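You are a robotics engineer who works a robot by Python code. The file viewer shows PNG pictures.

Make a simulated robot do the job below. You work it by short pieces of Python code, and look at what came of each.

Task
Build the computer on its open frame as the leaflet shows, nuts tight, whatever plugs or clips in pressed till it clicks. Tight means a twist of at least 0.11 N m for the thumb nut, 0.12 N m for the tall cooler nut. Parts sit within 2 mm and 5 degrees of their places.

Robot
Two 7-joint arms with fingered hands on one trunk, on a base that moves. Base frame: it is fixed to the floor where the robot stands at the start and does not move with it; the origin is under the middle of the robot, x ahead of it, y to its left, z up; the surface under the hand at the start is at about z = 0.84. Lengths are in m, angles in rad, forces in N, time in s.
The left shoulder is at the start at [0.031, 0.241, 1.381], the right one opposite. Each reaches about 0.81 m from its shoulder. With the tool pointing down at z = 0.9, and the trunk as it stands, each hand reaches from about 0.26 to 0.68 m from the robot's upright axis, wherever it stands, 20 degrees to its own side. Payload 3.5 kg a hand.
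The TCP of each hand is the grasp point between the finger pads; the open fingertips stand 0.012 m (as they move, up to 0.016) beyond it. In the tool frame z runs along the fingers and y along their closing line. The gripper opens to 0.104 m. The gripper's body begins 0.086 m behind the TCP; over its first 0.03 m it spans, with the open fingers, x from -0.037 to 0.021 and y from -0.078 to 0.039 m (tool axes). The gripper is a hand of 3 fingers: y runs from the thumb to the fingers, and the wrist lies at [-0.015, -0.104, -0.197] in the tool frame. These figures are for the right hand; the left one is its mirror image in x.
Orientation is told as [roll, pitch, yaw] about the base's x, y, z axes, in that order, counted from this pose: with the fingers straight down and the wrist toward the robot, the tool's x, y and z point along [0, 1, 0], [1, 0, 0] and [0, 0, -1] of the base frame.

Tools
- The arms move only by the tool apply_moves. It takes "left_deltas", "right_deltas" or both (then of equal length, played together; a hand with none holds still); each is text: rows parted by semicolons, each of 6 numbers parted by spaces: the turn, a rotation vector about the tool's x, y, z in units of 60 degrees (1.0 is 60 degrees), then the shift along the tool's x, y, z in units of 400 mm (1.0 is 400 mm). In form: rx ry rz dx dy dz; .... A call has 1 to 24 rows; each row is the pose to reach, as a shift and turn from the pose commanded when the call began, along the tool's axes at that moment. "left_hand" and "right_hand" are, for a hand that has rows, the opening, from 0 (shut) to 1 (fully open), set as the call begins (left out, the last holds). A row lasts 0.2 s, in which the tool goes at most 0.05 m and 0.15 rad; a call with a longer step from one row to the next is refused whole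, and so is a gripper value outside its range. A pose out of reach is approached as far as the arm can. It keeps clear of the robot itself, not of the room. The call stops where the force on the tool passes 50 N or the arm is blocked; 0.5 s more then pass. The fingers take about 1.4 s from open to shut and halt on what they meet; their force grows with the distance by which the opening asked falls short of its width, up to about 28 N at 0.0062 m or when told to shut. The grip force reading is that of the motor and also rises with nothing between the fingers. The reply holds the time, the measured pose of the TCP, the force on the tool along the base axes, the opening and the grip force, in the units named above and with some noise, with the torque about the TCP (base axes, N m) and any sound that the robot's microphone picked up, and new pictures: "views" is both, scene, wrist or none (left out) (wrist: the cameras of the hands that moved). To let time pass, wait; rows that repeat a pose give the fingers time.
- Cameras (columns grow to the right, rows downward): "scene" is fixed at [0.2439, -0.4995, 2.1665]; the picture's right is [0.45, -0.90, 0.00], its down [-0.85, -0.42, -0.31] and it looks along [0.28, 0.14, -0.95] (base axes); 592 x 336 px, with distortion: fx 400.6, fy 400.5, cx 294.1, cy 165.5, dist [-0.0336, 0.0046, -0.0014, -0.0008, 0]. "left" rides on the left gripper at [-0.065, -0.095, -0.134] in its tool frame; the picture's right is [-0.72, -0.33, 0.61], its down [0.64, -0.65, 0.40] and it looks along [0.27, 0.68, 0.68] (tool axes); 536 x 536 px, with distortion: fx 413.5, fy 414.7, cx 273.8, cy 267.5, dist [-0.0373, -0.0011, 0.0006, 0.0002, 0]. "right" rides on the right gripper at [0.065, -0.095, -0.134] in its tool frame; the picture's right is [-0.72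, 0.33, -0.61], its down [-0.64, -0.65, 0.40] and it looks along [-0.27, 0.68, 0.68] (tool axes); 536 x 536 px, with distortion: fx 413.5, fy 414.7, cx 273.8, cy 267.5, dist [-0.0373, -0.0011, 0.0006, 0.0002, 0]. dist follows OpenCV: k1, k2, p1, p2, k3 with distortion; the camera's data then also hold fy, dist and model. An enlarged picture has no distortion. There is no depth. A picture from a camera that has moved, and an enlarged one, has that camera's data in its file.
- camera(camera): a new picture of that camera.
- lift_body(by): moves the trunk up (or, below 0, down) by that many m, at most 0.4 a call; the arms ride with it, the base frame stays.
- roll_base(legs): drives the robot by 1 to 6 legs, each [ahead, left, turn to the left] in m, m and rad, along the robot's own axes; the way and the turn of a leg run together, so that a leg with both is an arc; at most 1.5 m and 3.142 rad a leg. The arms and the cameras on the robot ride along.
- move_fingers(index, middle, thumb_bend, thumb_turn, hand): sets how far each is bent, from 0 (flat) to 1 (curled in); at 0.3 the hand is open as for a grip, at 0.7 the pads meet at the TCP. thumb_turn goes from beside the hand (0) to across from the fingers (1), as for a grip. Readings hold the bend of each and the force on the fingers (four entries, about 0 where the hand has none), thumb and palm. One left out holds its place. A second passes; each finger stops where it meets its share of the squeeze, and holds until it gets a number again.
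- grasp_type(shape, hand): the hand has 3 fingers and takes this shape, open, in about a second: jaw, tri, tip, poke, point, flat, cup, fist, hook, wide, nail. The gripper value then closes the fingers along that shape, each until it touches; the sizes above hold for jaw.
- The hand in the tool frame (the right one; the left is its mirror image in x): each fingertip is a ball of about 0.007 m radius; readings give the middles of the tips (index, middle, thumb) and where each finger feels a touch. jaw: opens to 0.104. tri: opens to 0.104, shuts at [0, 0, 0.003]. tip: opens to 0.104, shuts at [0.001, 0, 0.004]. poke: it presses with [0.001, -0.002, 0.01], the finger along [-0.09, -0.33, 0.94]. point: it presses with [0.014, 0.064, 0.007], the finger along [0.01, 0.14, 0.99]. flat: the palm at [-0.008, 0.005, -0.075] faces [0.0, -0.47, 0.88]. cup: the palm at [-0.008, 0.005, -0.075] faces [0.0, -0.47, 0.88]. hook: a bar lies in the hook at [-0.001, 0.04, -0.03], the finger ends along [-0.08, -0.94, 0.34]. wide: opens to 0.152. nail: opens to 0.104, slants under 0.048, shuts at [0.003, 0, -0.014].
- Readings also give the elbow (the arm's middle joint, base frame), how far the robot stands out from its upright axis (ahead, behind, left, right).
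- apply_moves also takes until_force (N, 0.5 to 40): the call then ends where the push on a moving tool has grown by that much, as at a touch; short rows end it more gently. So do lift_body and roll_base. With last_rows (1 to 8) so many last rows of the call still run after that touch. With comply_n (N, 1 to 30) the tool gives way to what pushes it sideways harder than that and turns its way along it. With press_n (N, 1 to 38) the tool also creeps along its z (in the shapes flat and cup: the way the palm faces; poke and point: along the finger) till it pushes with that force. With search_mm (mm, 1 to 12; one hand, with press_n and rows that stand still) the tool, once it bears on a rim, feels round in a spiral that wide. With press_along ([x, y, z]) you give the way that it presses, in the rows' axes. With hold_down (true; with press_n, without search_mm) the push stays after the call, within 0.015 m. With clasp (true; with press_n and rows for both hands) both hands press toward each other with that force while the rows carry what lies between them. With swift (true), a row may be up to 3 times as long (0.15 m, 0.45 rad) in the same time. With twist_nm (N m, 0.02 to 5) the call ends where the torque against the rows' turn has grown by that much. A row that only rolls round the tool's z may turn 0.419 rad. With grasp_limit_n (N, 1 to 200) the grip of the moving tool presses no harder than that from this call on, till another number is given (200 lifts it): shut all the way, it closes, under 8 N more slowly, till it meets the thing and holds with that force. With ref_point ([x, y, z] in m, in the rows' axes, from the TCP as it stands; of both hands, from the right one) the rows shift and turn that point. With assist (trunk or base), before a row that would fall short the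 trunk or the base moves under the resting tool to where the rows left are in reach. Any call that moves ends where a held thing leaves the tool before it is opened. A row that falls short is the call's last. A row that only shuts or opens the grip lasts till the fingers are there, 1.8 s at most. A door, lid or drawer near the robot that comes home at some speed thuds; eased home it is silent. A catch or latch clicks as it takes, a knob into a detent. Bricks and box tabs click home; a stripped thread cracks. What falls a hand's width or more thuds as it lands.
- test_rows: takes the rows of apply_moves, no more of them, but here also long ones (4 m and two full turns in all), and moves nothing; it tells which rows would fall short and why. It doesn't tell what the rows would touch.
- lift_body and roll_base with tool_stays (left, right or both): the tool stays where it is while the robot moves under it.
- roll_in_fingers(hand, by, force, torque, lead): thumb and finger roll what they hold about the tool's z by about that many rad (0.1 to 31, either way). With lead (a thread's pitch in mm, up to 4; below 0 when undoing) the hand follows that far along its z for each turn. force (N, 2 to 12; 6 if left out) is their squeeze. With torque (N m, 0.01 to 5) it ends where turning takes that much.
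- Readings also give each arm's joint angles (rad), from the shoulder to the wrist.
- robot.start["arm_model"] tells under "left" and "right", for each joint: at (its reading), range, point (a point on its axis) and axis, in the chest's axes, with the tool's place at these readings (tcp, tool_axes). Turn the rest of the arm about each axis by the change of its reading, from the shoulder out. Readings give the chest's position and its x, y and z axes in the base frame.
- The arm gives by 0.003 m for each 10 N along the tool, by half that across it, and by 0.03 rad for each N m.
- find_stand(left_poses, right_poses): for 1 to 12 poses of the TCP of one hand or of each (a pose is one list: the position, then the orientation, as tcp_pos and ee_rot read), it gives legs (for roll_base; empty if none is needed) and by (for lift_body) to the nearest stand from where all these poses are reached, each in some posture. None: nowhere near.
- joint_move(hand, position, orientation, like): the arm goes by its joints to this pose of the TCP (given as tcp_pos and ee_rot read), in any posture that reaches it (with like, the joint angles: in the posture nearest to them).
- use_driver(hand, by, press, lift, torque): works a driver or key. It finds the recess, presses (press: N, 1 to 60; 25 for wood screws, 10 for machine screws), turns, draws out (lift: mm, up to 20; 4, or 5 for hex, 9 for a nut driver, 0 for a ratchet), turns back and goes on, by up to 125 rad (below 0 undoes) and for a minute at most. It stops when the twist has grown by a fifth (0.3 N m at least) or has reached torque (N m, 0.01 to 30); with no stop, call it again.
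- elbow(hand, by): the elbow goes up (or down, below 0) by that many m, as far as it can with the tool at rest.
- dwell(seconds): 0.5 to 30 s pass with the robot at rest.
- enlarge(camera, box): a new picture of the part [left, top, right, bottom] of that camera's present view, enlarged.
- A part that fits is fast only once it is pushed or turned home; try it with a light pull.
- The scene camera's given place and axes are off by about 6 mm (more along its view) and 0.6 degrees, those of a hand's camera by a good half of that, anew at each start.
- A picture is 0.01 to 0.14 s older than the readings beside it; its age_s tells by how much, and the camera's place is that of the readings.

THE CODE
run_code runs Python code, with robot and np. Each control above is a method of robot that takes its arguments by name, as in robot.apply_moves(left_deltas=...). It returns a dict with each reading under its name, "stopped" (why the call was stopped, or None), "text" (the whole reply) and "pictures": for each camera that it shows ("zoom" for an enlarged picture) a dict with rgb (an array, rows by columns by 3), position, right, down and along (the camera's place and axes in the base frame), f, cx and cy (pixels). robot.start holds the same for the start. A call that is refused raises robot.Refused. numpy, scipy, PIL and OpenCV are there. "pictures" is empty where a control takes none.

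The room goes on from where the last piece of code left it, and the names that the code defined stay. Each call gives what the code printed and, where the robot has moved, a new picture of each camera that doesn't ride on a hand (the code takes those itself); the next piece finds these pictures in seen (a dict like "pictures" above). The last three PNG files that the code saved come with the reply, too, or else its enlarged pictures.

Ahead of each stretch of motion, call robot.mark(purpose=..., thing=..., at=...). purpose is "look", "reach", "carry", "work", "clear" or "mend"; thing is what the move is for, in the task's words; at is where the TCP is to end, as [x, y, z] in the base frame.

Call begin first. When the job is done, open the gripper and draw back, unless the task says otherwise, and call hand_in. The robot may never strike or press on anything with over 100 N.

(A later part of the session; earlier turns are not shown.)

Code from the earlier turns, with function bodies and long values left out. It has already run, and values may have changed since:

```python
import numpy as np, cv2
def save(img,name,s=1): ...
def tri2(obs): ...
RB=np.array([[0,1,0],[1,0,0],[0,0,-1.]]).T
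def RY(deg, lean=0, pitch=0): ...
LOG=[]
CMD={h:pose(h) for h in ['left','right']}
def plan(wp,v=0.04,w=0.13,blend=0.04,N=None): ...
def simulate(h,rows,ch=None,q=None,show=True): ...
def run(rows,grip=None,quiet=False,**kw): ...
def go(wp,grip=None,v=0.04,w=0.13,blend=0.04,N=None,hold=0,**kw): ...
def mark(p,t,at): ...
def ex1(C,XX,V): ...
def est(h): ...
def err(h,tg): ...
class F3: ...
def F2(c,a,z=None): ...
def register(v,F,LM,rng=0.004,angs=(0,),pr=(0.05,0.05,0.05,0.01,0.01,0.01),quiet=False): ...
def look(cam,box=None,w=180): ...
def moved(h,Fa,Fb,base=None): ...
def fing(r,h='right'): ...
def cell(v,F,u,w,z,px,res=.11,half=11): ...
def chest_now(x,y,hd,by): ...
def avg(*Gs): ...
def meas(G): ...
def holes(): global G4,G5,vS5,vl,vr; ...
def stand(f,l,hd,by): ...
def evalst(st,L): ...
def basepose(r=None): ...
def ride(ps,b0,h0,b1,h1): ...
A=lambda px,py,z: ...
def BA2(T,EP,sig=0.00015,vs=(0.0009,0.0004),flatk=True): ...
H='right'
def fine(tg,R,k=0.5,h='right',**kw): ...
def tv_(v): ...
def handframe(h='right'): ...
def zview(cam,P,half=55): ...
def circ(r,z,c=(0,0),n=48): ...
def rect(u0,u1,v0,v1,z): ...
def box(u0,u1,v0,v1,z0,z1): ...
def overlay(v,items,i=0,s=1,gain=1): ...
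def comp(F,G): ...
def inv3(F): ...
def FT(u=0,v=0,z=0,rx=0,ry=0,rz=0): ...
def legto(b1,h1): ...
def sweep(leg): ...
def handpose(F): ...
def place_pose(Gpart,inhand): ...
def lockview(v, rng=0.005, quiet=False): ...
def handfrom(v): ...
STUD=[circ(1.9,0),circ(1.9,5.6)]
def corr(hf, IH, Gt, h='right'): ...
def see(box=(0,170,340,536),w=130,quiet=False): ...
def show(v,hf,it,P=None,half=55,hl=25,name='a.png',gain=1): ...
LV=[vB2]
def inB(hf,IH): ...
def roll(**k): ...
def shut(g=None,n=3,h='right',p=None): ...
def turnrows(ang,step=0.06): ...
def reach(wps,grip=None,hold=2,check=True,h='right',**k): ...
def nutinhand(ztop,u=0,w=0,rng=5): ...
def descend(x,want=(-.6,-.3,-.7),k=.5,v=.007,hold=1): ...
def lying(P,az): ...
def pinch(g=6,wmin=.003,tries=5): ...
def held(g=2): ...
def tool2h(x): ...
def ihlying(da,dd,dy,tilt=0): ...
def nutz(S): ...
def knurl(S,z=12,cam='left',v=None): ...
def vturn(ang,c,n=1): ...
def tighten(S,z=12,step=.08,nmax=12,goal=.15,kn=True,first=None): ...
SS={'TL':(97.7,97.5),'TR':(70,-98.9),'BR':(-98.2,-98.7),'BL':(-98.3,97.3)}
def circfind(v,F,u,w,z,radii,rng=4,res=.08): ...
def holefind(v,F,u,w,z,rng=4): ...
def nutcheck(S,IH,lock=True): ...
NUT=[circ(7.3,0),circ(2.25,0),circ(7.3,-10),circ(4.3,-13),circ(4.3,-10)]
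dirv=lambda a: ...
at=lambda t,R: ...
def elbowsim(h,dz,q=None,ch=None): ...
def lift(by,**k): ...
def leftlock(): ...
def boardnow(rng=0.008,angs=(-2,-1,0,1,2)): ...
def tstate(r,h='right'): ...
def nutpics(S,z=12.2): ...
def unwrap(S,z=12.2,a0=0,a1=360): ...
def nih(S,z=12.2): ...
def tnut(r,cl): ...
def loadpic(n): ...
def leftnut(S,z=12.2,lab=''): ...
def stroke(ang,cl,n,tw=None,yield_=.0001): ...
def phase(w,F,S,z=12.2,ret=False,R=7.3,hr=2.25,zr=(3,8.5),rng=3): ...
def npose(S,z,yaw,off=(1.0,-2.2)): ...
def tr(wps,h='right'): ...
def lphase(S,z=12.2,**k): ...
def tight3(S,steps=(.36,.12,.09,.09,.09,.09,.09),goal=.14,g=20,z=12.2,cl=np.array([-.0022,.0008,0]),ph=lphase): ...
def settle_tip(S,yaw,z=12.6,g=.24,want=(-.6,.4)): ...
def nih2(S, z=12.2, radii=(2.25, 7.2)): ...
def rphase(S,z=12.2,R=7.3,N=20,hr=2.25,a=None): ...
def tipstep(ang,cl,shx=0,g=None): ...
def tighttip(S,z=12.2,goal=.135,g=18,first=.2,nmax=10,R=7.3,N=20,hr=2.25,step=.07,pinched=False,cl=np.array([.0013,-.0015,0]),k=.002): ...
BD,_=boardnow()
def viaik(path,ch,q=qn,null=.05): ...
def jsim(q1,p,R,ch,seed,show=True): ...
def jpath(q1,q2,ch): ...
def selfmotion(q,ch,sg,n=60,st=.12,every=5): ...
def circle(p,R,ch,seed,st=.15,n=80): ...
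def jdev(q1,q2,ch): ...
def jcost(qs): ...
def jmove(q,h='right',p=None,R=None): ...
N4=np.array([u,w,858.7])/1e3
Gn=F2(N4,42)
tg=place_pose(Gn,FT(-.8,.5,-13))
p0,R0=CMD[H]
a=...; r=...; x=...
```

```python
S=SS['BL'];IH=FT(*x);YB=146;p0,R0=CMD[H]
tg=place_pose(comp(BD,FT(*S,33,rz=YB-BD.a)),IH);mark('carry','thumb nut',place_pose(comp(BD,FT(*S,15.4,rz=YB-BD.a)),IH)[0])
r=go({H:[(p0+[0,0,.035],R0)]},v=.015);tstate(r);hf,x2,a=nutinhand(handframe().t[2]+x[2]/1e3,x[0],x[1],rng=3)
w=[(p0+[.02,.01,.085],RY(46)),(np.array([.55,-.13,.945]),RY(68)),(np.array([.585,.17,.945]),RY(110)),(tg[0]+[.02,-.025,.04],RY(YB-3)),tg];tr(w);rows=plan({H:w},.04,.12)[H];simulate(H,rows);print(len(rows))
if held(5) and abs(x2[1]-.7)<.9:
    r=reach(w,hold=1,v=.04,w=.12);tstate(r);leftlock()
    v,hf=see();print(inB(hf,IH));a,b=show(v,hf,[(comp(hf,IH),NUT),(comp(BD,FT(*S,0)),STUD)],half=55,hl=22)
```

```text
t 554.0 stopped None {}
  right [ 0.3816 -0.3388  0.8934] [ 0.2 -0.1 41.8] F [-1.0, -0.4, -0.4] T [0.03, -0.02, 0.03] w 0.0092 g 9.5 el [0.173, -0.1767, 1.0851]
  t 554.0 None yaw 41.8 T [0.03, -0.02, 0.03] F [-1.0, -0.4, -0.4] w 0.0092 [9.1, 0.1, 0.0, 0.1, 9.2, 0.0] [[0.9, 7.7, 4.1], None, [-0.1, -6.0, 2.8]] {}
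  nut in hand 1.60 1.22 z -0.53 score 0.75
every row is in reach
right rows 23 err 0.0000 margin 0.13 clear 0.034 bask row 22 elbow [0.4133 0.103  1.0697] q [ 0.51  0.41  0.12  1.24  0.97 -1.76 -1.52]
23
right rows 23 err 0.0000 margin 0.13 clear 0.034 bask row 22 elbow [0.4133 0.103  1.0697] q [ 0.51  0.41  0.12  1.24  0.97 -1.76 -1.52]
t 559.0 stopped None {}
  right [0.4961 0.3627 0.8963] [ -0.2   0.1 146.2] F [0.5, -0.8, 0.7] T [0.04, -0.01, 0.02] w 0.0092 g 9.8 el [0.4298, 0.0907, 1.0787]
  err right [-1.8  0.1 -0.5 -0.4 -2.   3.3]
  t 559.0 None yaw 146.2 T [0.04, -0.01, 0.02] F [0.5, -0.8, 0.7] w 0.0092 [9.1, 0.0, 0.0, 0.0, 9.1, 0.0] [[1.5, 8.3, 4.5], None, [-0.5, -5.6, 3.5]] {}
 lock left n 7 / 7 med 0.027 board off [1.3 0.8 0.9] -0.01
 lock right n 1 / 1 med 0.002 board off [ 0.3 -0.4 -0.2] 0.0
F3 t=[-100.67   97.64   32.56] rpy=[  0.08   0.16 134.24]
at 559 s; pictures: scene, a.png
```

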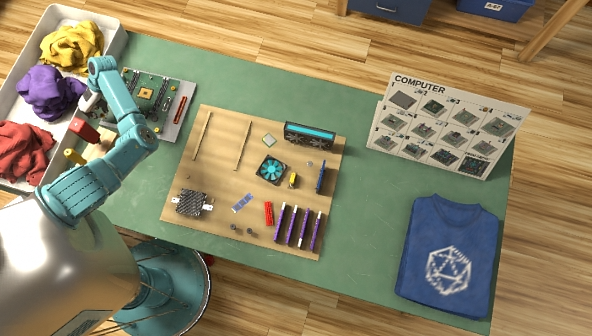

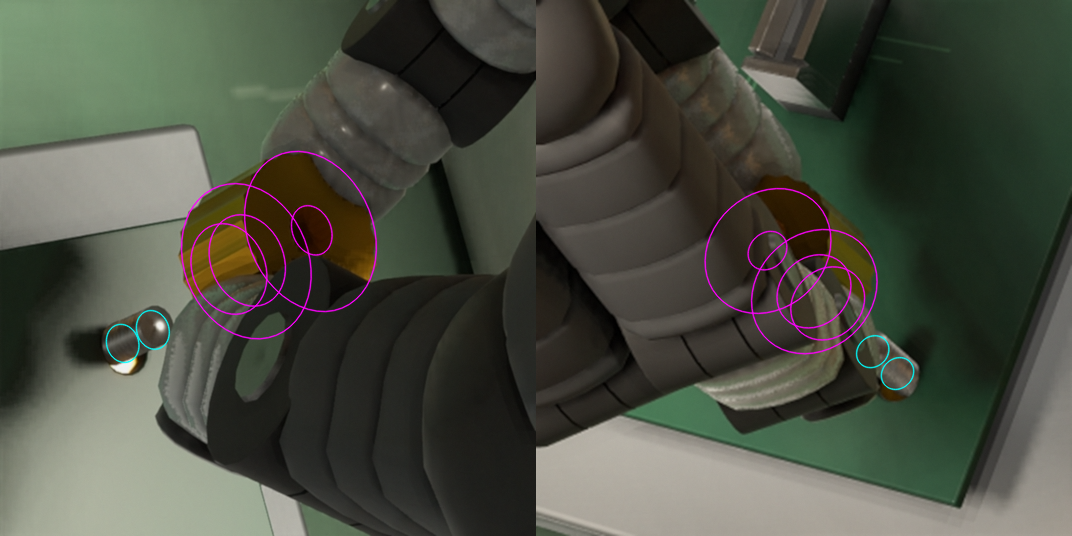

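```python
def relock(b): b.pos0,b.R0,b.d=LV[0].pos0,LV[0].R0,LV[0].d;return b
b=relock(zview('left',BD.mm(*S,18),16));Gn=comp(hf,IH);d=v.pose()[0]-Gn.t;d/=np.linalg.norm(d)
ims=[overlay(b,[(F3(Gn.t+d*k/1e3,Gn.R),NUT[:1]+NUT[2:3]),(comp(BD,FT(*S,0)),STUD+[circ(1.9,7.)])],gain=1.8) for k in (1.,2.)]
save(np.hstack(ims),'a.png');print(d)
```

```text
[ 0.2497 -0.5997  0.7603]
at 559 s; pictures: a.png
```

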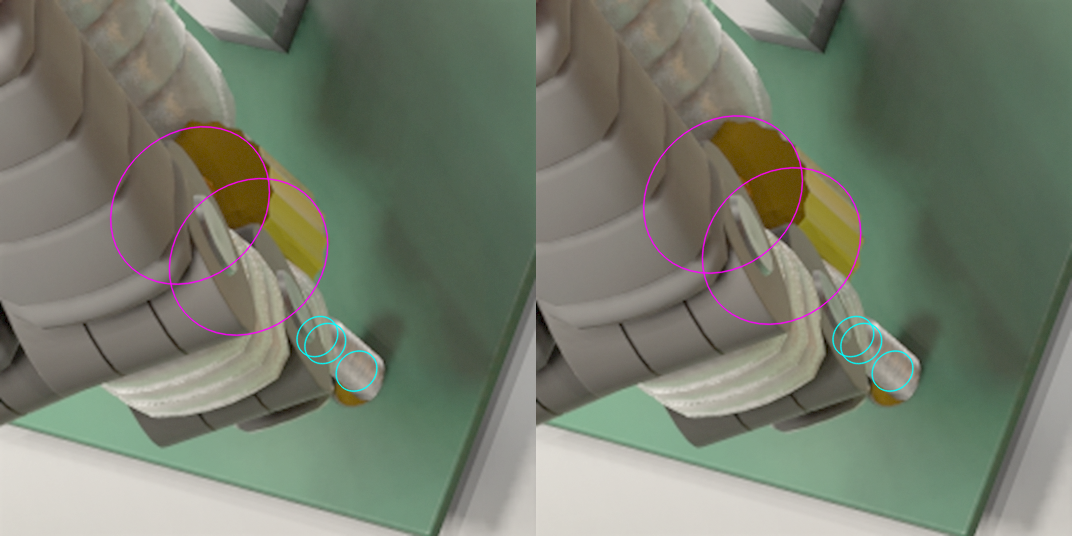

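```python
IH=F3(hf.inv(Gn.t+d*.0015),IH.R);print(IH,inB(hf,IH));rz=inB(hf,IH).a
e=est(H)[0]-CMD[H][0];print(e)
tg=corr(hf,IH,comp(BD,FT(*S,22.5,rz=rz)));tg=(tg[0]+.4*e,tg[1])
r=go({H:[tg]},v=.005,hold=1);tstate(r)
v,hf=see();print(inB(hf,IH));a,b=show(v,hf,[(comp(hf,IH),NUT),(comp(BD,FT(*S,0)),STUD)],half=55,hl=18,gain=1.5)
```

```text
F3 t=[0.86 1.68 0.61] rpy=[0. 0. 0.] F3 t=[-100.49   96.68   33.7 ] rpy=[  0.08   0.16 134.24]
[-0.0018  0.0001 -0.0005]
t 560.1 stopped None {}
  right [0.4987 0.3637 0.8844] [ -0.3   0.1 146.1] F [-0.3, 0.3, 0.1] T [-0.02, 0.0, 0.02] w 0.0092 g 9.8 el [0.4275, 0.0927, 1.0794]
  t 560.1 None yaw 146.1 T [-0.02, 0.0, 0.02] F [-0.3, 0.3, 0.1] w 0.0092 [9.2, 0.0, 0.0, 0.1, 9.2, 0.0] [[1.2, 8.6, 4.2], None, [0.0, -4.8, 3.3]] {}
 lock right n 1 / 1 med 0.005 board off [ 1.  -0.5 -0.2] -0.0
F3 t=[-98.15  97.09  22.27] rpy=[ -0.12   0.05 134.18]
at 560 s; pictures: scene, a.png
```

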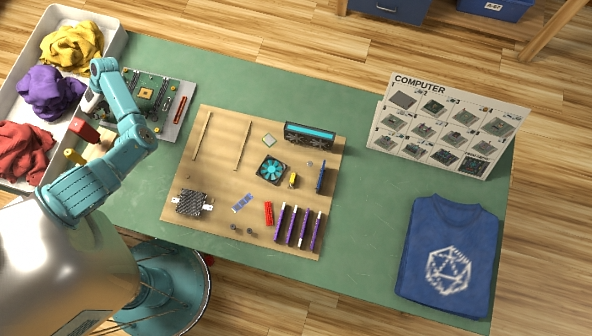

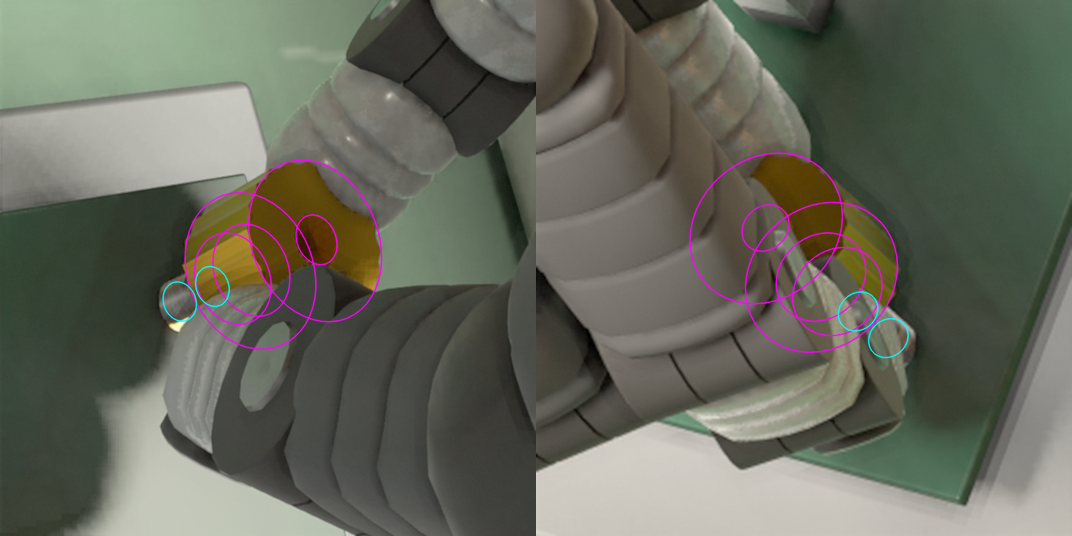

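```python
t2=corr(hf,IH,comp(BD,FT(*S,15.0,rz=rz)));t1=CMD[H]
r=run({H:[(t1[0]+(t2[0]-t1[0])*k,t2[1]) for k in (.2,.45,.7,.88,1)]},until_force=2.5);fing(r)
v,hf=see();print(inB(hf,IH));a,b=show(v,hf,[(comp(hf,IH),NUT),(comp(BD,FT(*S,0)),STUD)],half=55,hl=18,gain=1.5)
```

```text
t 561.5 stopped stopped in row 4 (right hand): the force on the tool changed by as much as was asked; the commanded pose now lies on the row's line, as far along as the tool got {}
  right [0.5    0.364  0.8835] [ -0.3   0.1 146.1] F [-0.1, 0.0, 0.3] T [0.0, 0.01, -0.03] w 0.0113 g 9.6 el [0.4275, 0.0927, 1.0794]
    [0.67, 1.0, 0.67, 1.0] [[0.0005, 0.0113, 0.0028], [-0.0075, -0.0033, -0.0583], [0.0015, -0.012, 0.0026]] [9.6, 0.1, 0.1, 0.1, 9.3, 0.1] [[0.0006, 0.0072, 0.0028], None, [0.0015, -0.0063, 0.0031]]
 lock right n 1 / 1 med 0.011 board off [2.  1.1 0.8] -0.02
F3 t=[-97.74  96.59  19.74] rpy=[ -0.04   0.03 134.14]
at 561 s; pictures: scene, a.png
```

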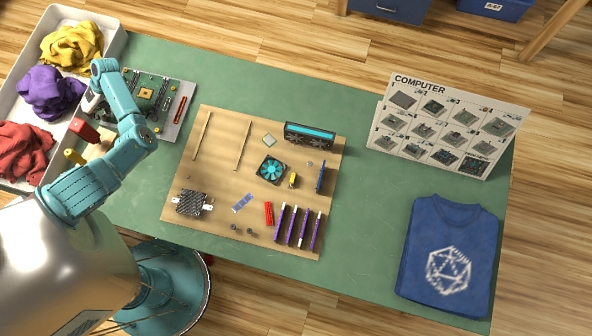

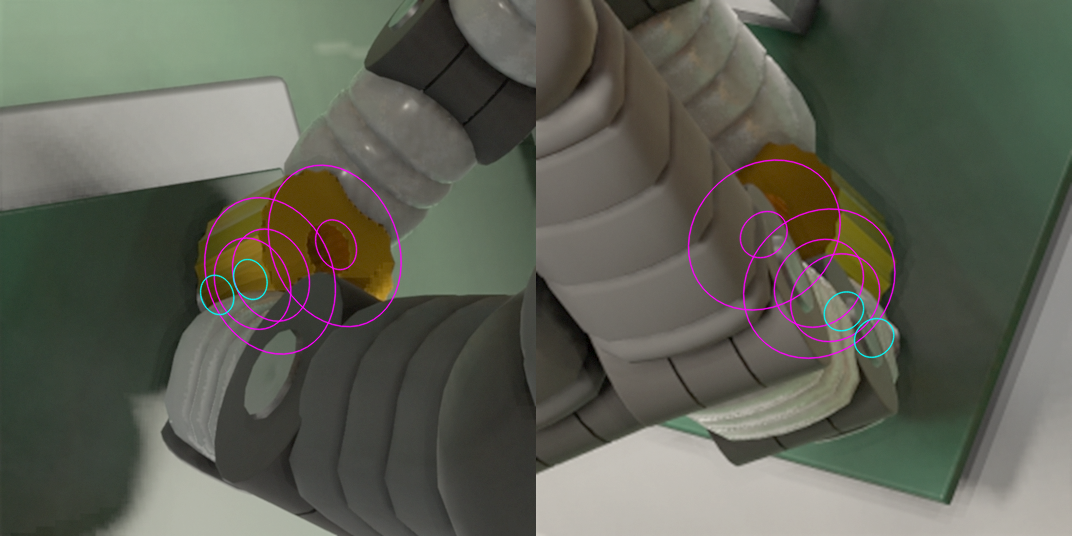

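```python
def nuttri(S,zg,radii=(2.25,7.2),R=7.3,half=16):
    # ray from the right camera, depth from the left one
    v,hf=see(quiet=True);a=zview(H,BD.mm(*S,zg),40);a.d=v.d;b=relock(zview('left',BD.mm(*S,zg),half))
    u,w,s=circfind(a,BD,*S,zg,radii,4);ub,wb,sb=circfind(b,BD,*S,zg,(R-.1,),4)
    X,e=tri2([(a,a.nrm(BD.mm(u,w,zg))),(b,b.nrm(BD.mm(ub,wb,zg)))]);print('  tri',np.round(BD.inv(X)*1e3,2),np.round(e*1e3,2),round(s,2),round(sb,2));return X,hf,a,b
X,hf,a,b=nuttri(S,21);it=[(F3(X,BD.R),NUT),(comp(BD,FT(*S,0)),STUD)];save(np.hstack([overlay(a,it,gain=1.6),overlay(b,it,gain=1.6)]),'a.png');print(hf.inv(X)*1e3,est(H)[0]-CMD[H][0])
```

```text
tri [-97.33  95.25  20.1 ] [0.01 0.01] 0.76 0.47
[-0.3924  2.3179  0.9647] [-0.0001  0.0002 -0.    ]
at 561 s; pictures: a.png
```

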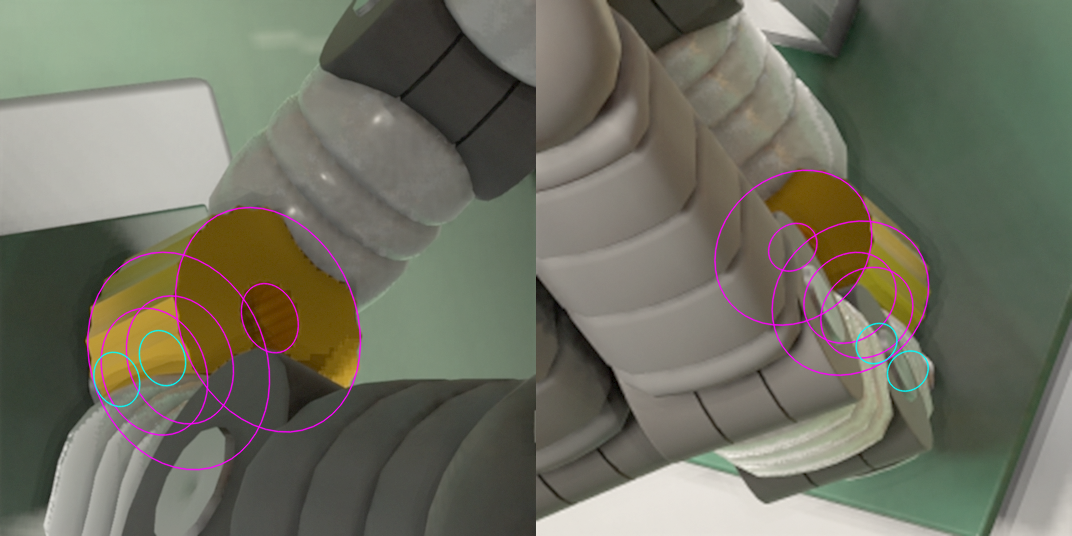

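```python
d=BD.mm(*S,21.0)-X;p0,R0=CMD[H]
r=run({H:[(p0+d*[.4,.4,1],R0),(p0+d,R0),(p0+d,R0)]},quiet=True);tstate(r)
X,hf,a,b=nuttri(S,21);x=BD.inv(X)*1e3
if np.hypot(x[0]-S[0],x[1]-S[1])<.8:
    d=BD.mm(*S,15.0)-X;d[:2]*=.5;p0,R0=CMD[H]
    r=run({H:[(p0+d*[1,1,k],R0) for k in (.2,.45,.7,.88,1)]},until_force=2.5);fing(r)
    X,hf,a,b=nuttri(S,16)
it=[(F3(X,BD.R),NUT),(comp(BD,FT(*S,0)),STUD)];save(np.hstack([overlay(a,it,gain=1.6),overlay(b,it,gain=1.6)]),'a.png');print(hf.inv(X)*1e3)
```

```text
t 562.2 None yaw 146.1 T [-0.01, -0.02, -0.01] F [1.1, 0.1, 0.5] w 0.0107 [9.2, 0.0, 0.0, 0.0, 9.3, 0.0] [[0.6, 6.2, 2.8], None, [-0.4, -7.0, 3.1]] {}
  tri [-97.71  97.96  19.78] [0.04 0.04] 0.78 0.48
[0.0604 1.4745 0.1096]
at 562 s; pictures: scene, a.png
```

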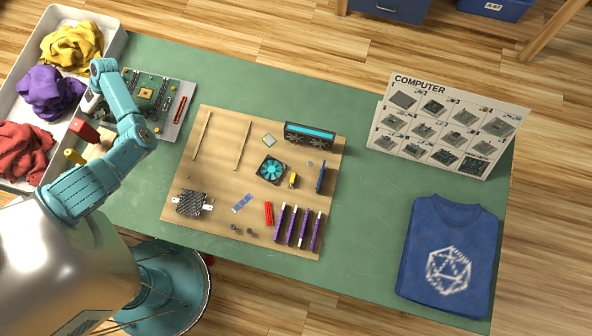

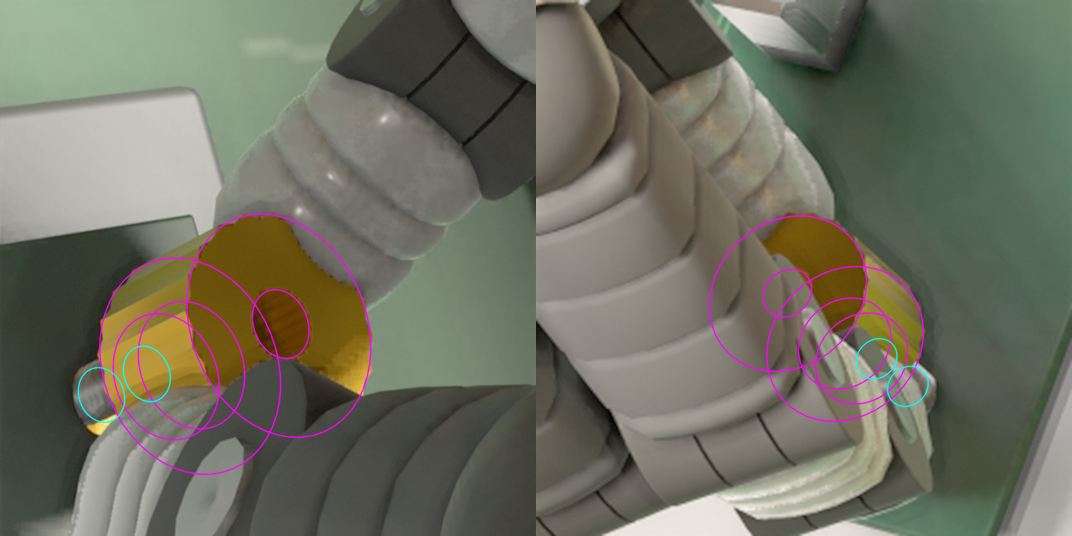

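```python
d=BD.mm(*S,14.8)-X;d[:2]*=.7;p0,R0=CMD[H]
r=run({H:[(p0+d*[1,1,k],R0) for k in (.15,.45,.75,1)]},until_force=3);fing(r)
X,hf,a,b=nuttri(S,16)
it=[(F3(X,BD.R),NUT),(comp(BD,FT(*S,0)),STUD)];save(np.hstack([overlay(a,it,gain=1.6),overlay(b,it,gain=1.6)]),'a.png');print(hf.inv(X)*1e3)
```

```text
t 563.5 stopped None {}
  right [0.4965 0.3654 0.8782] [ -0.3   0.1 146.1] F [-0.4, -1.1, 0.1] T [0.03, 0.01, -0.01] w 0.0107 g 9.9 el [0.4267, 0.0983, 1.0789]
    [0.67, 1.0, 0.67, 1.0] [[0.0005, 0.0113, 0.0028], [-0.0075, -0.0033, -0.0583], [0.0011, -0.0117, 0.0029]] [9.0, 0.0, 0.0, 0.1, 9.8, 0.0] [[0.001, 0.0068, 0.0029], None, [0.0007, -0.0062, 0.0027]]
  tri [-98.66  97.63  16.34] [0.13 0.13] 0.77 0.47
[-0.7607  2.0638  0.9625]
at 564 s; pictures: scene, a.png
```

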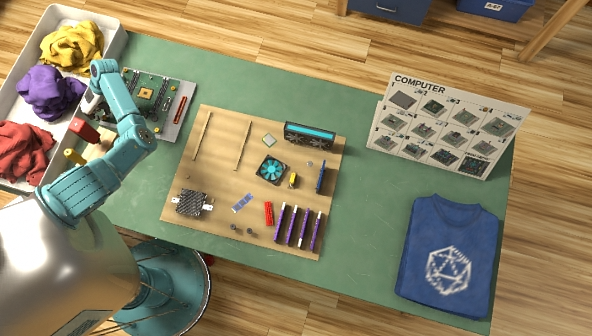

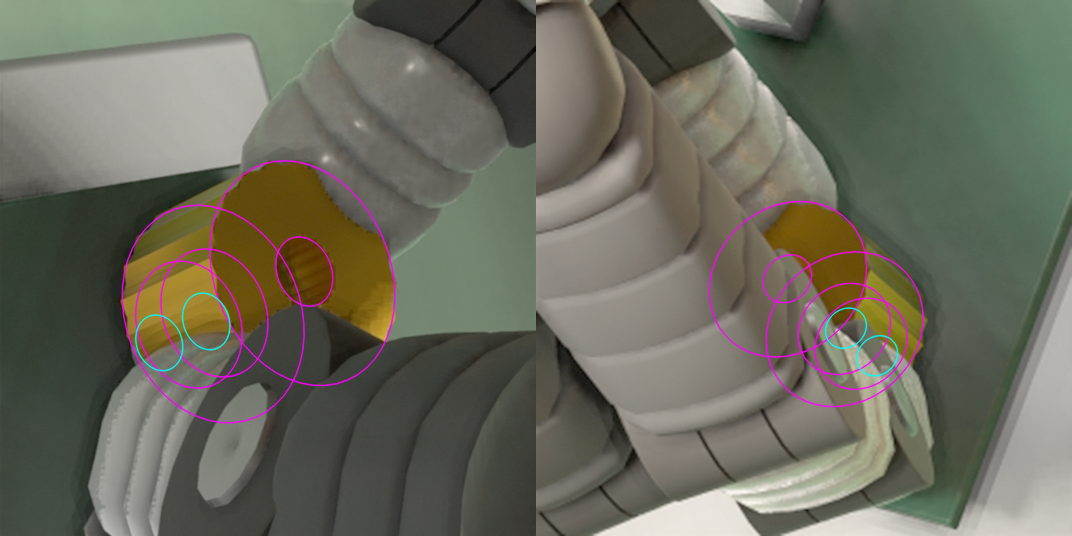

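```python
p0,R0=CMD[H];r=run({H:[(p0-[0,0,.0008],R0),(p0-[0,0,.0016],R0)]},until_force=2,quiet=True);tstate(r)
X,hf,a,b=nuttri(S,15.5);x=hf.inv(X)*1e3;print(x)
if BD.inv(X)[2]<.0162:
    p0,R0=CMD[H];tg=(p0+R0@RB.T@((x-np.array([-.7,.5,-.2]))/1e3),R0)
    r=run({H:[CMD[H],tg,tg]},grip={H:.19},quiet=True);tstate(r)
    X,hf,a,b=nuttri(S,15.5);x=hf.inv(X)*1e3;print(x)
it=[(F3(X,BD.R),NUT),(comp(BD,FT(*S,0)),STUD)];save(np.hstack([overlay(a,it,gain=1.6),overlay(b,it,gain=1.6)]),'a.png')
```

```text
t 564.1 None yaw 146.1 T [-0.02, -0.01, 0.01] F [0.0, -0.8, 0.4] w 0.0107 [8.8, 0.0, 0.0, 0.0, 9.6, 0.0] [[0.5, 7.1, 3.3], None, [0.3, -6.7, 3.3]] {}
  tri [-98.59  97.41  15.  ] [0.08 0.08] 0.72 0.46
[-0.5293  1.9586  0.4801]
  t 565.9 None yaw 146.1 T [0.01, 0.01, 0.01] F [1.3, -0.2, 0.2] w 0.0172 [0.1, 0.0, 0.0, 0.0, 0.0, 0.0] [] {}
  tri [-98.52  97.36  15.04] [0.1 0.1] 0.97 0.47
[-0.8255  0.6047  0.8123]
at 566 s; pictures: scene, a.png
```

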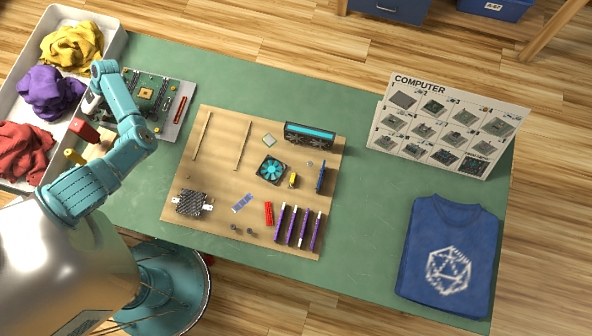

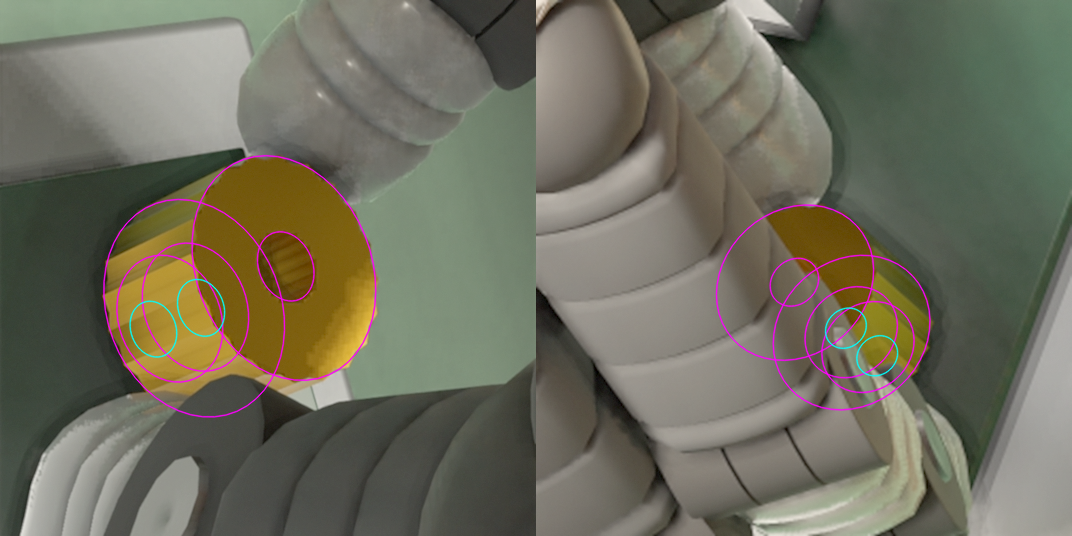

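```python
S=SS['BL']=(-98.5,97.35);mark('work','thumb nut',CMD[H][0]-[0,0,.0015])
r=roll(by=18,lead=.4,force=6)
X,hf,a,b=nuttri(S,12.5);x=hf.inv(X)*1e3;print(x,rphase(S))
it=[(F3(X,BD.R),NUT)];save(np.hstack([overlay(a,it,gain=1.6),overlay(b,it,gain=1.6)]),'a.png')
```

```text
t 614.3 stopped None {}
  right [0.4963 0.3629 0.8764] [ -0.3   0.1 146.1] F [0.0, -0.6, 0.1] T [-0.01, 0.02, -0.02] w 0.0127 g 0.1 el [0.4247, 0.0924, 1.0766]
    [0.63, 0.96, 0.66, 1.0] [[0.0051, 0.0144, 0.0049], [-0.0083, -0.0032, -0.051], [-0.0042, -0.0164, 0.0046]] [0.0, 0.0, 0.0, 0.1, 0.0, 0.1] None
['fingers rolled: 18.047', 'strokes: 23']
  tri [-98.67  99.76  10.55] [0.25 0.25] 0.82 0.4
[ 1.0687 -2.0179 -2.8987] (-5.94, 0.14, 7.31, 272)
at 614 s; pictures: scene, a.png
```

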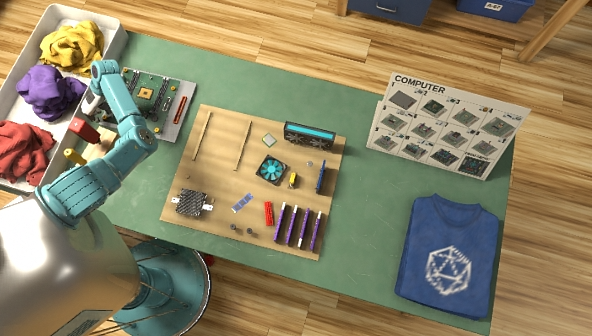

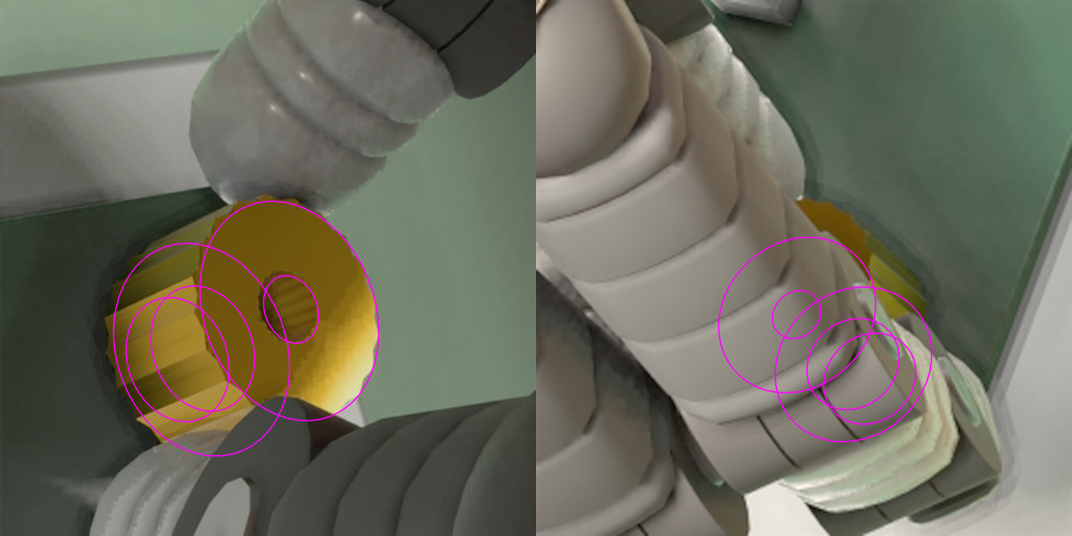

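```python
def nutzr(S,zg=12.5,radii=(2.25,7.2)):
    v,hf=see(quiet=True);a=zview(H,BD.mm(*S,zg),40);a.d=v.d;u,w,s=circfind(a,BD,*S,zg,radii,3)
    pos=BD.inv(a.pose()[0])*1e3;d=(np.array([u,w,zg])-pos);d/=-d[2];t=((np.array(S)-[u,w])@d[:2])/(d[:2]@d[:2]);z=zg-t
    x=hf.inv(BD.mm(u+d[0]*t,w+d[1]*t,z))*1e3;print('  top z %.2f side %.2f'%(z,np.linalg.norm(np.array([u,w])+d[:2]*t-S)),'in hand',np.round(x,2),len(v.lm));return z,x
z,x=nutzr(S)
r=roll(by=1.5 if z<12.6 else min(6,(z-12.2)*7),force=12);z,x=nutzr(S);print(rphase(S))
```

```text
top z 13.18 side 0.07 in hand [-0.74 -0.41 -0.27] 1
t 633.0 stopped None {}
  right [0.4964 0.3628 0.8761] [ -0.3   0.1 146.1] F [-0.4, -0.7, -0.5] T [-0.02, -0.01, 0.0] w 0.0118 g 0.0 el [0.4247, 0.0924, 1.0766]
    [0.64, 0.95, 0.67, 1.0] [[0.0074, 0.0157, 0.004], [-0.0077, -0.0015, -0.0508], [-0.0059, -0.0151, 0.0036]] [0.1, 0.1, 0.0, 0.1, 0.1, 0.2] None
['fingers rolled: 6.301', 'strokes: 8']
  top z 12.50 side 0.00 in hand [-0.76 -0.41 -0.61] 1
(4.94, 0.13, 7.27, 263)
at 633 s; pictures: scene, 2574_zoom.png, 2576_zoom.png, 2578_zoom.png
```

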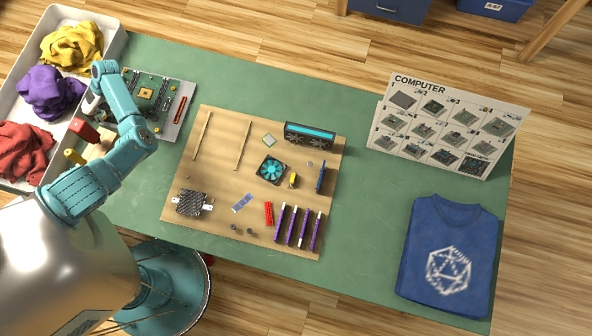

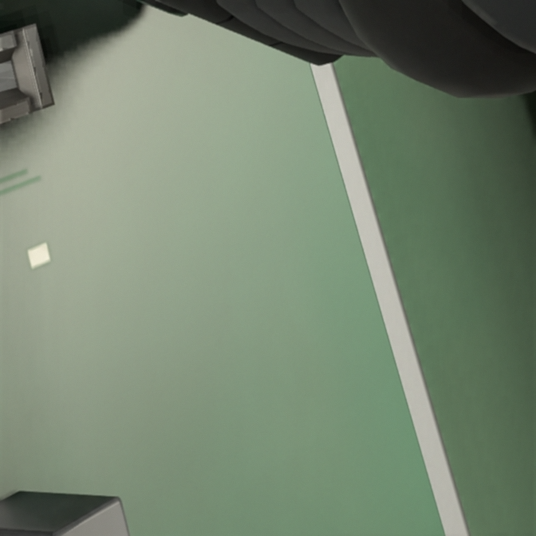

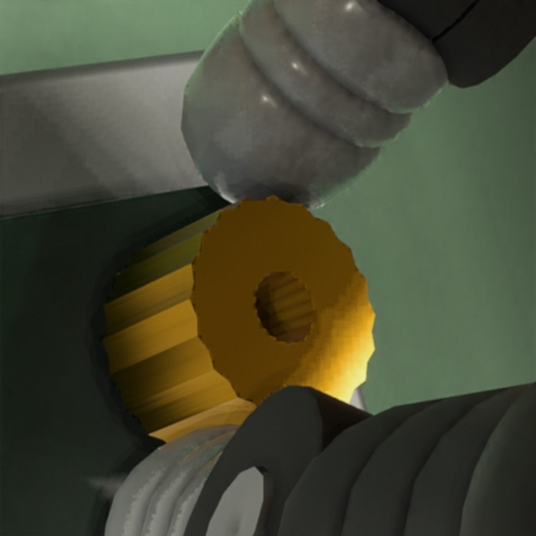

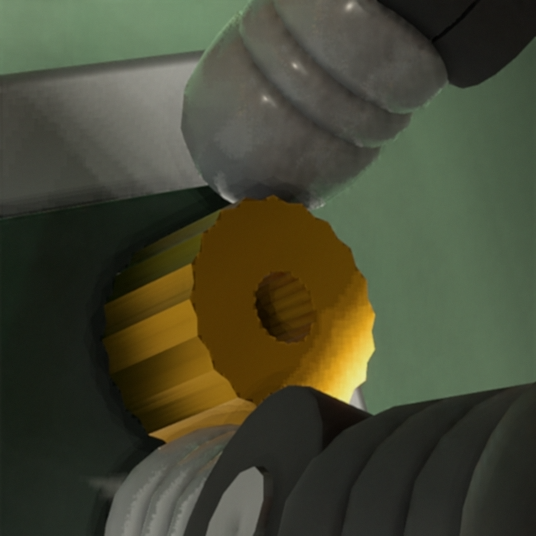

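```python
zl=z;pl=rphase(S)[0]
for by in (3.1,1.5,1.5):
    r=roll(by=by,force=12);z,x=nutzr(S);q=rphase(S);print(q,'sank %.2f'%(zl-z));d=zl-z;zl=z
    if d<.55*by*.111: break
```

```text
t 645.9 stopped None {}
  right [0.4964 0.3628 0.8761] [ -0.3   0.1 146.1] F [0.9, -0.4, 0.3] T [-0.02, -0.02, -0.01] w 0.0126 g 0.1 el [0.4247, 0.0924, 1.0766]
    [0.64, 0.95, 0.68, 1.0] [[0.0065, 0.0136, 0.0041], [-0.0077, -0.0034, -0.0505], [-0.0051, -0.0142, 0.004]] [0.0, 0.1, 0.0, 0.0, 0.2, 0.0] None
['fingers rolled: 3.316', 'strokes: 5']
  top z 12.22 side 0.04 in hand [-0.67 -0.43 -0.9 ] 1
(-8.7, 0.14, 7.27, 254) sank 0.28
t 655.1 stopped it turns too hard, or the strokes slip, at about 0.10 N m {}
  right [0.4964 0.363  0.8762] [ -0.3   0.1 146.1] F [-0.5, 0.0, -0.3] T [-0.01, 0.02, -0.01] w 0.0163 g 0.0 el [0.4247, 0.0924, 1.0766]
    [0.63, 0.95, 0.67, 1.0] [[0.0044, 0.0157, 0.0041], [-0.0086, -0.003, -0.0506], [-0.0059, -0.0156, 0.0038]] [0.1, 0.0, 0.1, 0.1, 0.0, 0.0] None
['fingers rolled: 1.466', 'strokes: 3', 'stopped: it turns too hard, or the strokes slip, at about 0.10 N m']
  top z 12.22 side 0.04 in hand [-0.74 -0.28 -1.05] 1
(1.89, 0.14, 7.28, 237) sank 0.00
at 655 s; pictures: scene, 2609_zoom.png, 2611_zoom.png, 2613_zoom.png
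```

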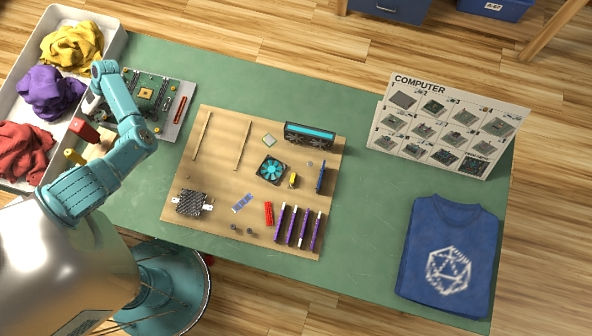

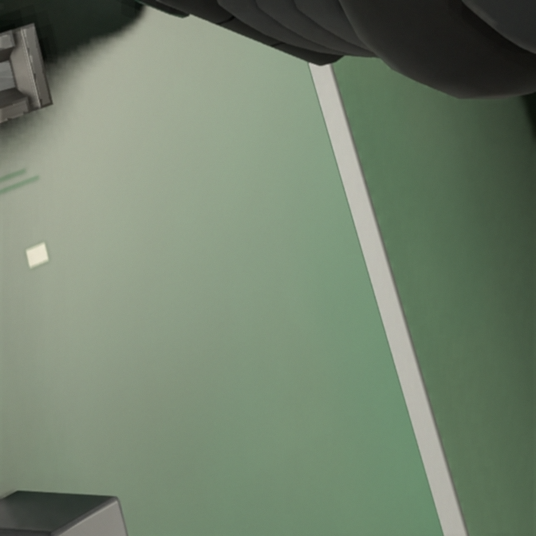

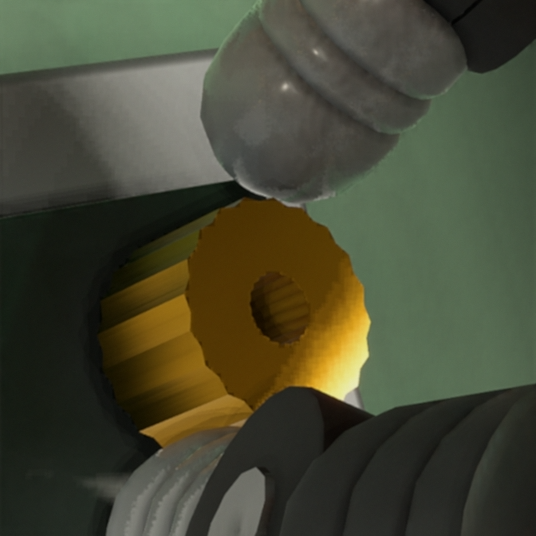

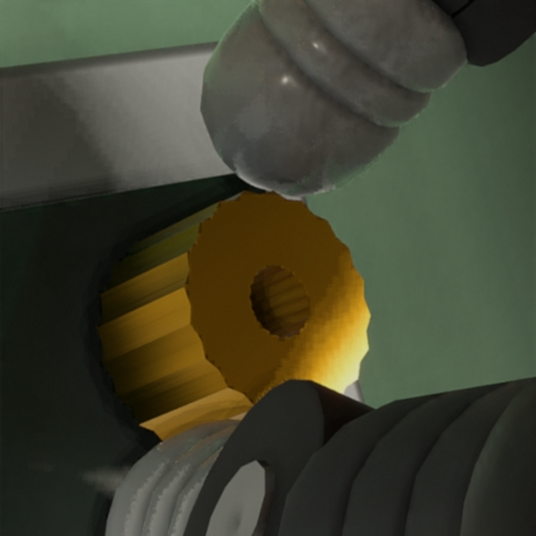

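```python
p0,R0=CMD[H];r=run({H:[(p0+R0@[-.0008,0,-.0002],R0)]},grip={H:0},grasp_limit_n=18,quiet=True);tstate(r)
if not held(11): r,ok=pinch(18)
hist=tighttip(S,nmax=8,goal=.135,pinched=True,first=.18)
a=zview(H,BD.mm(*S,12),50);save(a.ps[0],'a.png')
```

```text
t 656.4 None yaw 145.9 T [0.0, -0.01, -0.08] F [1.5, -0.1, 0.5] w 0.0097 [15.4, 0.1, 0.0, 0.1, 16.7, 0.0] [[2.0, 8.0, 3.4], None, [-0.7, -6.2, 3.0]] {}
  t 657.4 None yaw 135.6 T [-0.01, 0.01, 0.05] F [-2.4, -1.0, -0.5] w 0.0094 [16.9, 0.0, 0.1, 0.0, 16.1, 0.1] [[1.1, 8.4, 4.0], None, [-1.7, -6.1, 2.9]] {}
     on nut 0.055 Ftool [2.4 1.  0.5] turned 2.0 total 2.0 (1.44, 0.13, 7.22, 165)
  t 658.0 None yaw 131.8 T [0.02, 0.03, 0.03] F [-1.2, -2.6, 0.1] w 0.0093 [17.0, 0.0, 0.1, 0.1, 16.3, 0.0] [[0.7, 8.1, 3.9], None, [-0.8, -6.4, 2.8]] {}
     on nut 0.032 Ftool [ 2.6 -1.1 -0.1] turned 0.3 total 2.3 (1.18, 0.14, 7.29, 188)
  t 658.7 None yaw 127.6 T [0.06, 0.02, -0.04] F [4.9, 2.0, -0.3] w 0.0101 [13.4, 0.1, 0.0, 0.0, 15.2, 0.0] [[3.2, 6.9, 2.6], None, [1.3, -5.8, 2.2]] {}
     on nut -0.049 Ftool [-5.1 -1.4  0.3] turned -1.6 total 0.7 (2.79, 0.13, 7.25, 158)
  t 659.3 None yaw 123.6 T [0.02, 0.04, 0.03] F [4.3, 0.9, -0.1] w 0.009 [12.9, 0.1, 0.0, 0.0, 15.2, 0.0] [[3.4, 5.9, 2.5], None, [1.8, -4.1, 1.7]] {}
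     on nut 0.022 Ftool [-4.1 -1.6  0.1] turned -0.3 total 0.3 (3.13, 0.15, 7.23, 158)
  t 659.7 None yaw 119.9 T [0.04, 0.01, 0.01] F [5.2, 1.3, -0.1] w 0.0089 [14.1, 0.0, 0.0, 0.1, 15.3, 0.1] [[1.8, 5.9, 3.0], None, [1.6, -5.1, 1.6]] {}
     on nut 0.000 Ftool [-5.2 -1.5  0.1] turned 0.3 total 0.7 (2.8, 0.14, 7.19, 160)
  t 660.3 None yaw 115.5 T [0.02, -0.02, 0.02] F [3.2, 1.1, -0.4] w 0.0089 [13.8, 0.0, 0.0, 0.0, 15.3, 0.0] [[1.9, 7.0, 2.9], None, [1.6, -5.3, 2.6]] {}
     on nut 0.014 Ftool [-3.4 -0.4  0.4] turned 0.6 total 1.3 (2.15, 0.14, 7.22, 172)
  t 660.9 None yaw 111.5 T [0.03, -0.02, -0.03] F [4.7, 0.5, 0.6] w 0.0088 [13.2, 0.0, 0.0, 0.0, 15.5, 0.1] [[1.8, 5.7, 3.3], None, [0.3, -5.1, 1.7]] {}
     on nut -0.038 Ftool [-4.6 -1.3 -0.6] turned -0.2 total 1.1 (2.33, 0.14, 7.17, 181)
  t 661.7 None yaw 107.5 T [0.06, 0.01, -0.09] F [3.8, 7.6, 5.4] w 0.0068 [0.1, 0.0, 0.0, 0.0, 0.1, 0.1] [] {}
     on nut -0.091 Ftool [-5.9  6.2 -5.3] turned -1.5 total -0.3 (3.8, 0.14, 7.22, 247)
Traceback (most recent call last):
  File "code193", line 3, in <module>
    hist=tighttip(S,nmax=8,goal=.135,pinched=True,first=.18)
  File "code162", line 13, in tighttip
    h=np.array(hist);hh=h[h[:,2]>1.8][-5:];hh=hh if len(hh)>=2 else h[-2:];now=np.mean(hh[:,1]+k*(tot-hh[:,0]));tt=r['right_touch'] or [None]*3
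                                                                                                                   ~^^^^^^^^^^^^^^^
KeyError: 'right_touch'
at 662 s; pictures: scene, 2635_zoom.png, 2638_zoom.png, 2641_zoom.png
```

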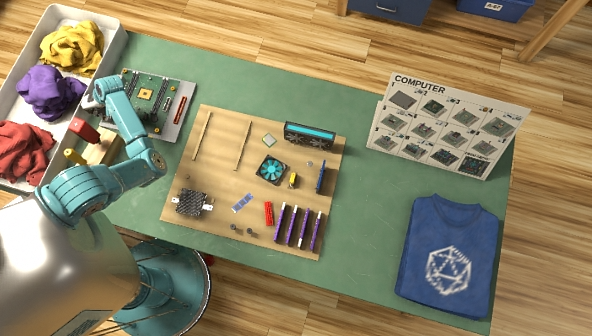

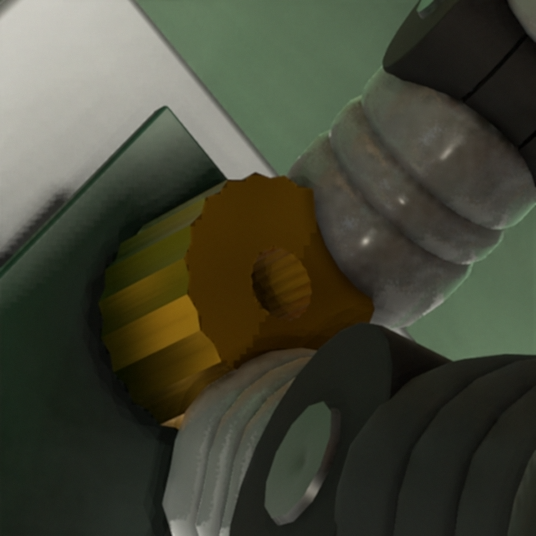

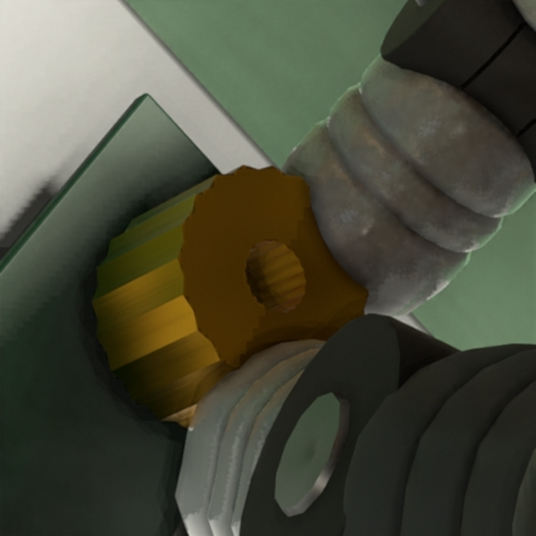

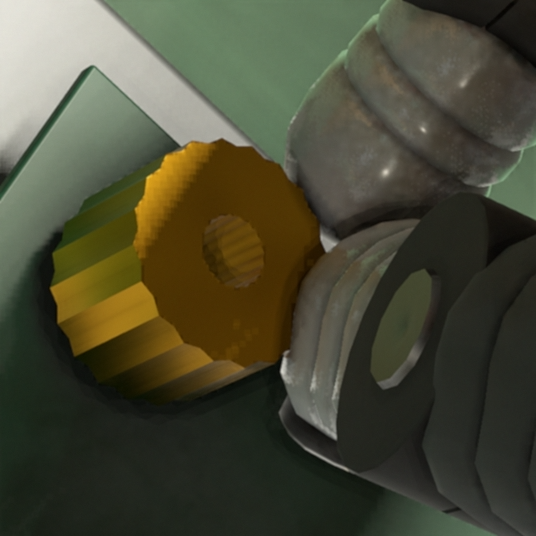

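```python
mark('mend','thumb nut',CMD[H][0])
r=run({H:[CMD[H]]*2},grip={H:.22},quiet=True);tstate(r);err(H,CMD[H]);print(r['right_joint angles'],r['right_elbow'])
try: BD,_=boardnow()
except Exception as e: print(e)
z,x=nutzr(S);print(rphase(S));a=zview(H,BD.mm(*S,12),60);save(a.ps[0],'a.png')
for r in LOG[-11:]: print(r['right_tcp_pos'],r['right_elbow'],r['right_joint angles'],r['chest position'])
```

```text
t 663.7 None yaw 107.4 T [0.01, -0.01, -0.01] F [1.3, 0.0, -0.1] w 0.0213 [0.0, 0.0, 0.1, 0.0, 0.0, 0.0] [] {}
  err right [-0.2  2.2  1.9 10.8  3.2 -4.3]
[0.255, 0.394, 0.162, 1.538, 0.862, -1.372, -0.894] [0.3837, 0.0445, 1.0403]
  board moved F3 t=[-2.45  0.16 -0.08] rpy=[-0.01  0.01  0.78] 6
  top z 12.09 side 0.25 in hand [-3.89  9.47 -3.47] 1
(2.64, 0.15, 7.27, 303)
[0.4964, 0.363, 0.8762] [0.4247, 0.0924, 1.0766] [0.506, 0.478, -0.017, 1.176, 1.084, -1.634, -1.52] [0.0147, 0.1015, 1.3067]
[0.4976, 0.3656, 0.8754] [0.4257, 0.0973, 1.081] [0.513, 0.478, -0.019, 1.162, 1.084, -1.632, -1.525] [0.015, 0.1015, 1.3067]
[0.4975, 0.3644, 0.8758] [0.4173, 0.0761, 1.0665] [0.435, 0.468, 0.04, 1.269, 1.056, -1.564, -1.353] [0.0147, 0.1013, 1.3067]
[0.4974, 0.3643, 0.8757] [0.4109, 0.0689, 1.0621] [0.4, 0.461, 0.066, 1.314, 1.042, -1.532, -1.295] [0.0147, 0.1014, 1.3067]
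[0.5003, 0.3649, 0.8755] [0.4067, 0.068, 1.0578] [0.375, 0.452, 0.086, 1.347, 1.019, -1.499, -1.234] [0.0145, 0.1021, 1.3079]
[0.5005, 0.3656, 0.8769] [0.405, 0.0643, 1.0554] [0.356, 0.445, 0.099, 1.381, 0.993, -1.473, -1.164] [0.0144, 0.1019, 1.3079]
[0.5005, 0.3653, 0.8768] [0.402, 0.0565, 1.0518] [0.326, 0.435, 0.117, 1.421, 0.967, -1.447, -1.105] [0.0142, 0.102, 1.3079]
[0.5009, 0.3653, 0.8766] [0.3941, 0.051, 1.0505] [0.3, 0.422, 0.134, 1.457, 0.935, -1.417, -1.033] [0.0142, 0.1021, 1.3079]
[0.501, 0.3654, 0.8767] [0.3903, 0.0513, 1.0441] [0.278, 0.408, 0.145, 1.499, 0.894, -1.393, -0.96] [0.0145, 0.1021, 1.3079]
[0.5031, 0.3701, 0.8814] [0.3858, 0.0457, 1.0412] [0.265, 0.394, 0.161, 1.532, 0.864, -1.37, -0.894] [0.0125, 0.1017, 1.3075]
[0.5002, 0.3662, 0.878] [0.3837, 0.0445, 1.0403] [0.255, 0.394, 0.162, 1.538, 0.862, -1.372, -0.894] [0.012, 0.1011, 1.3066]
at 664 s; pictures: scene, a.png
```

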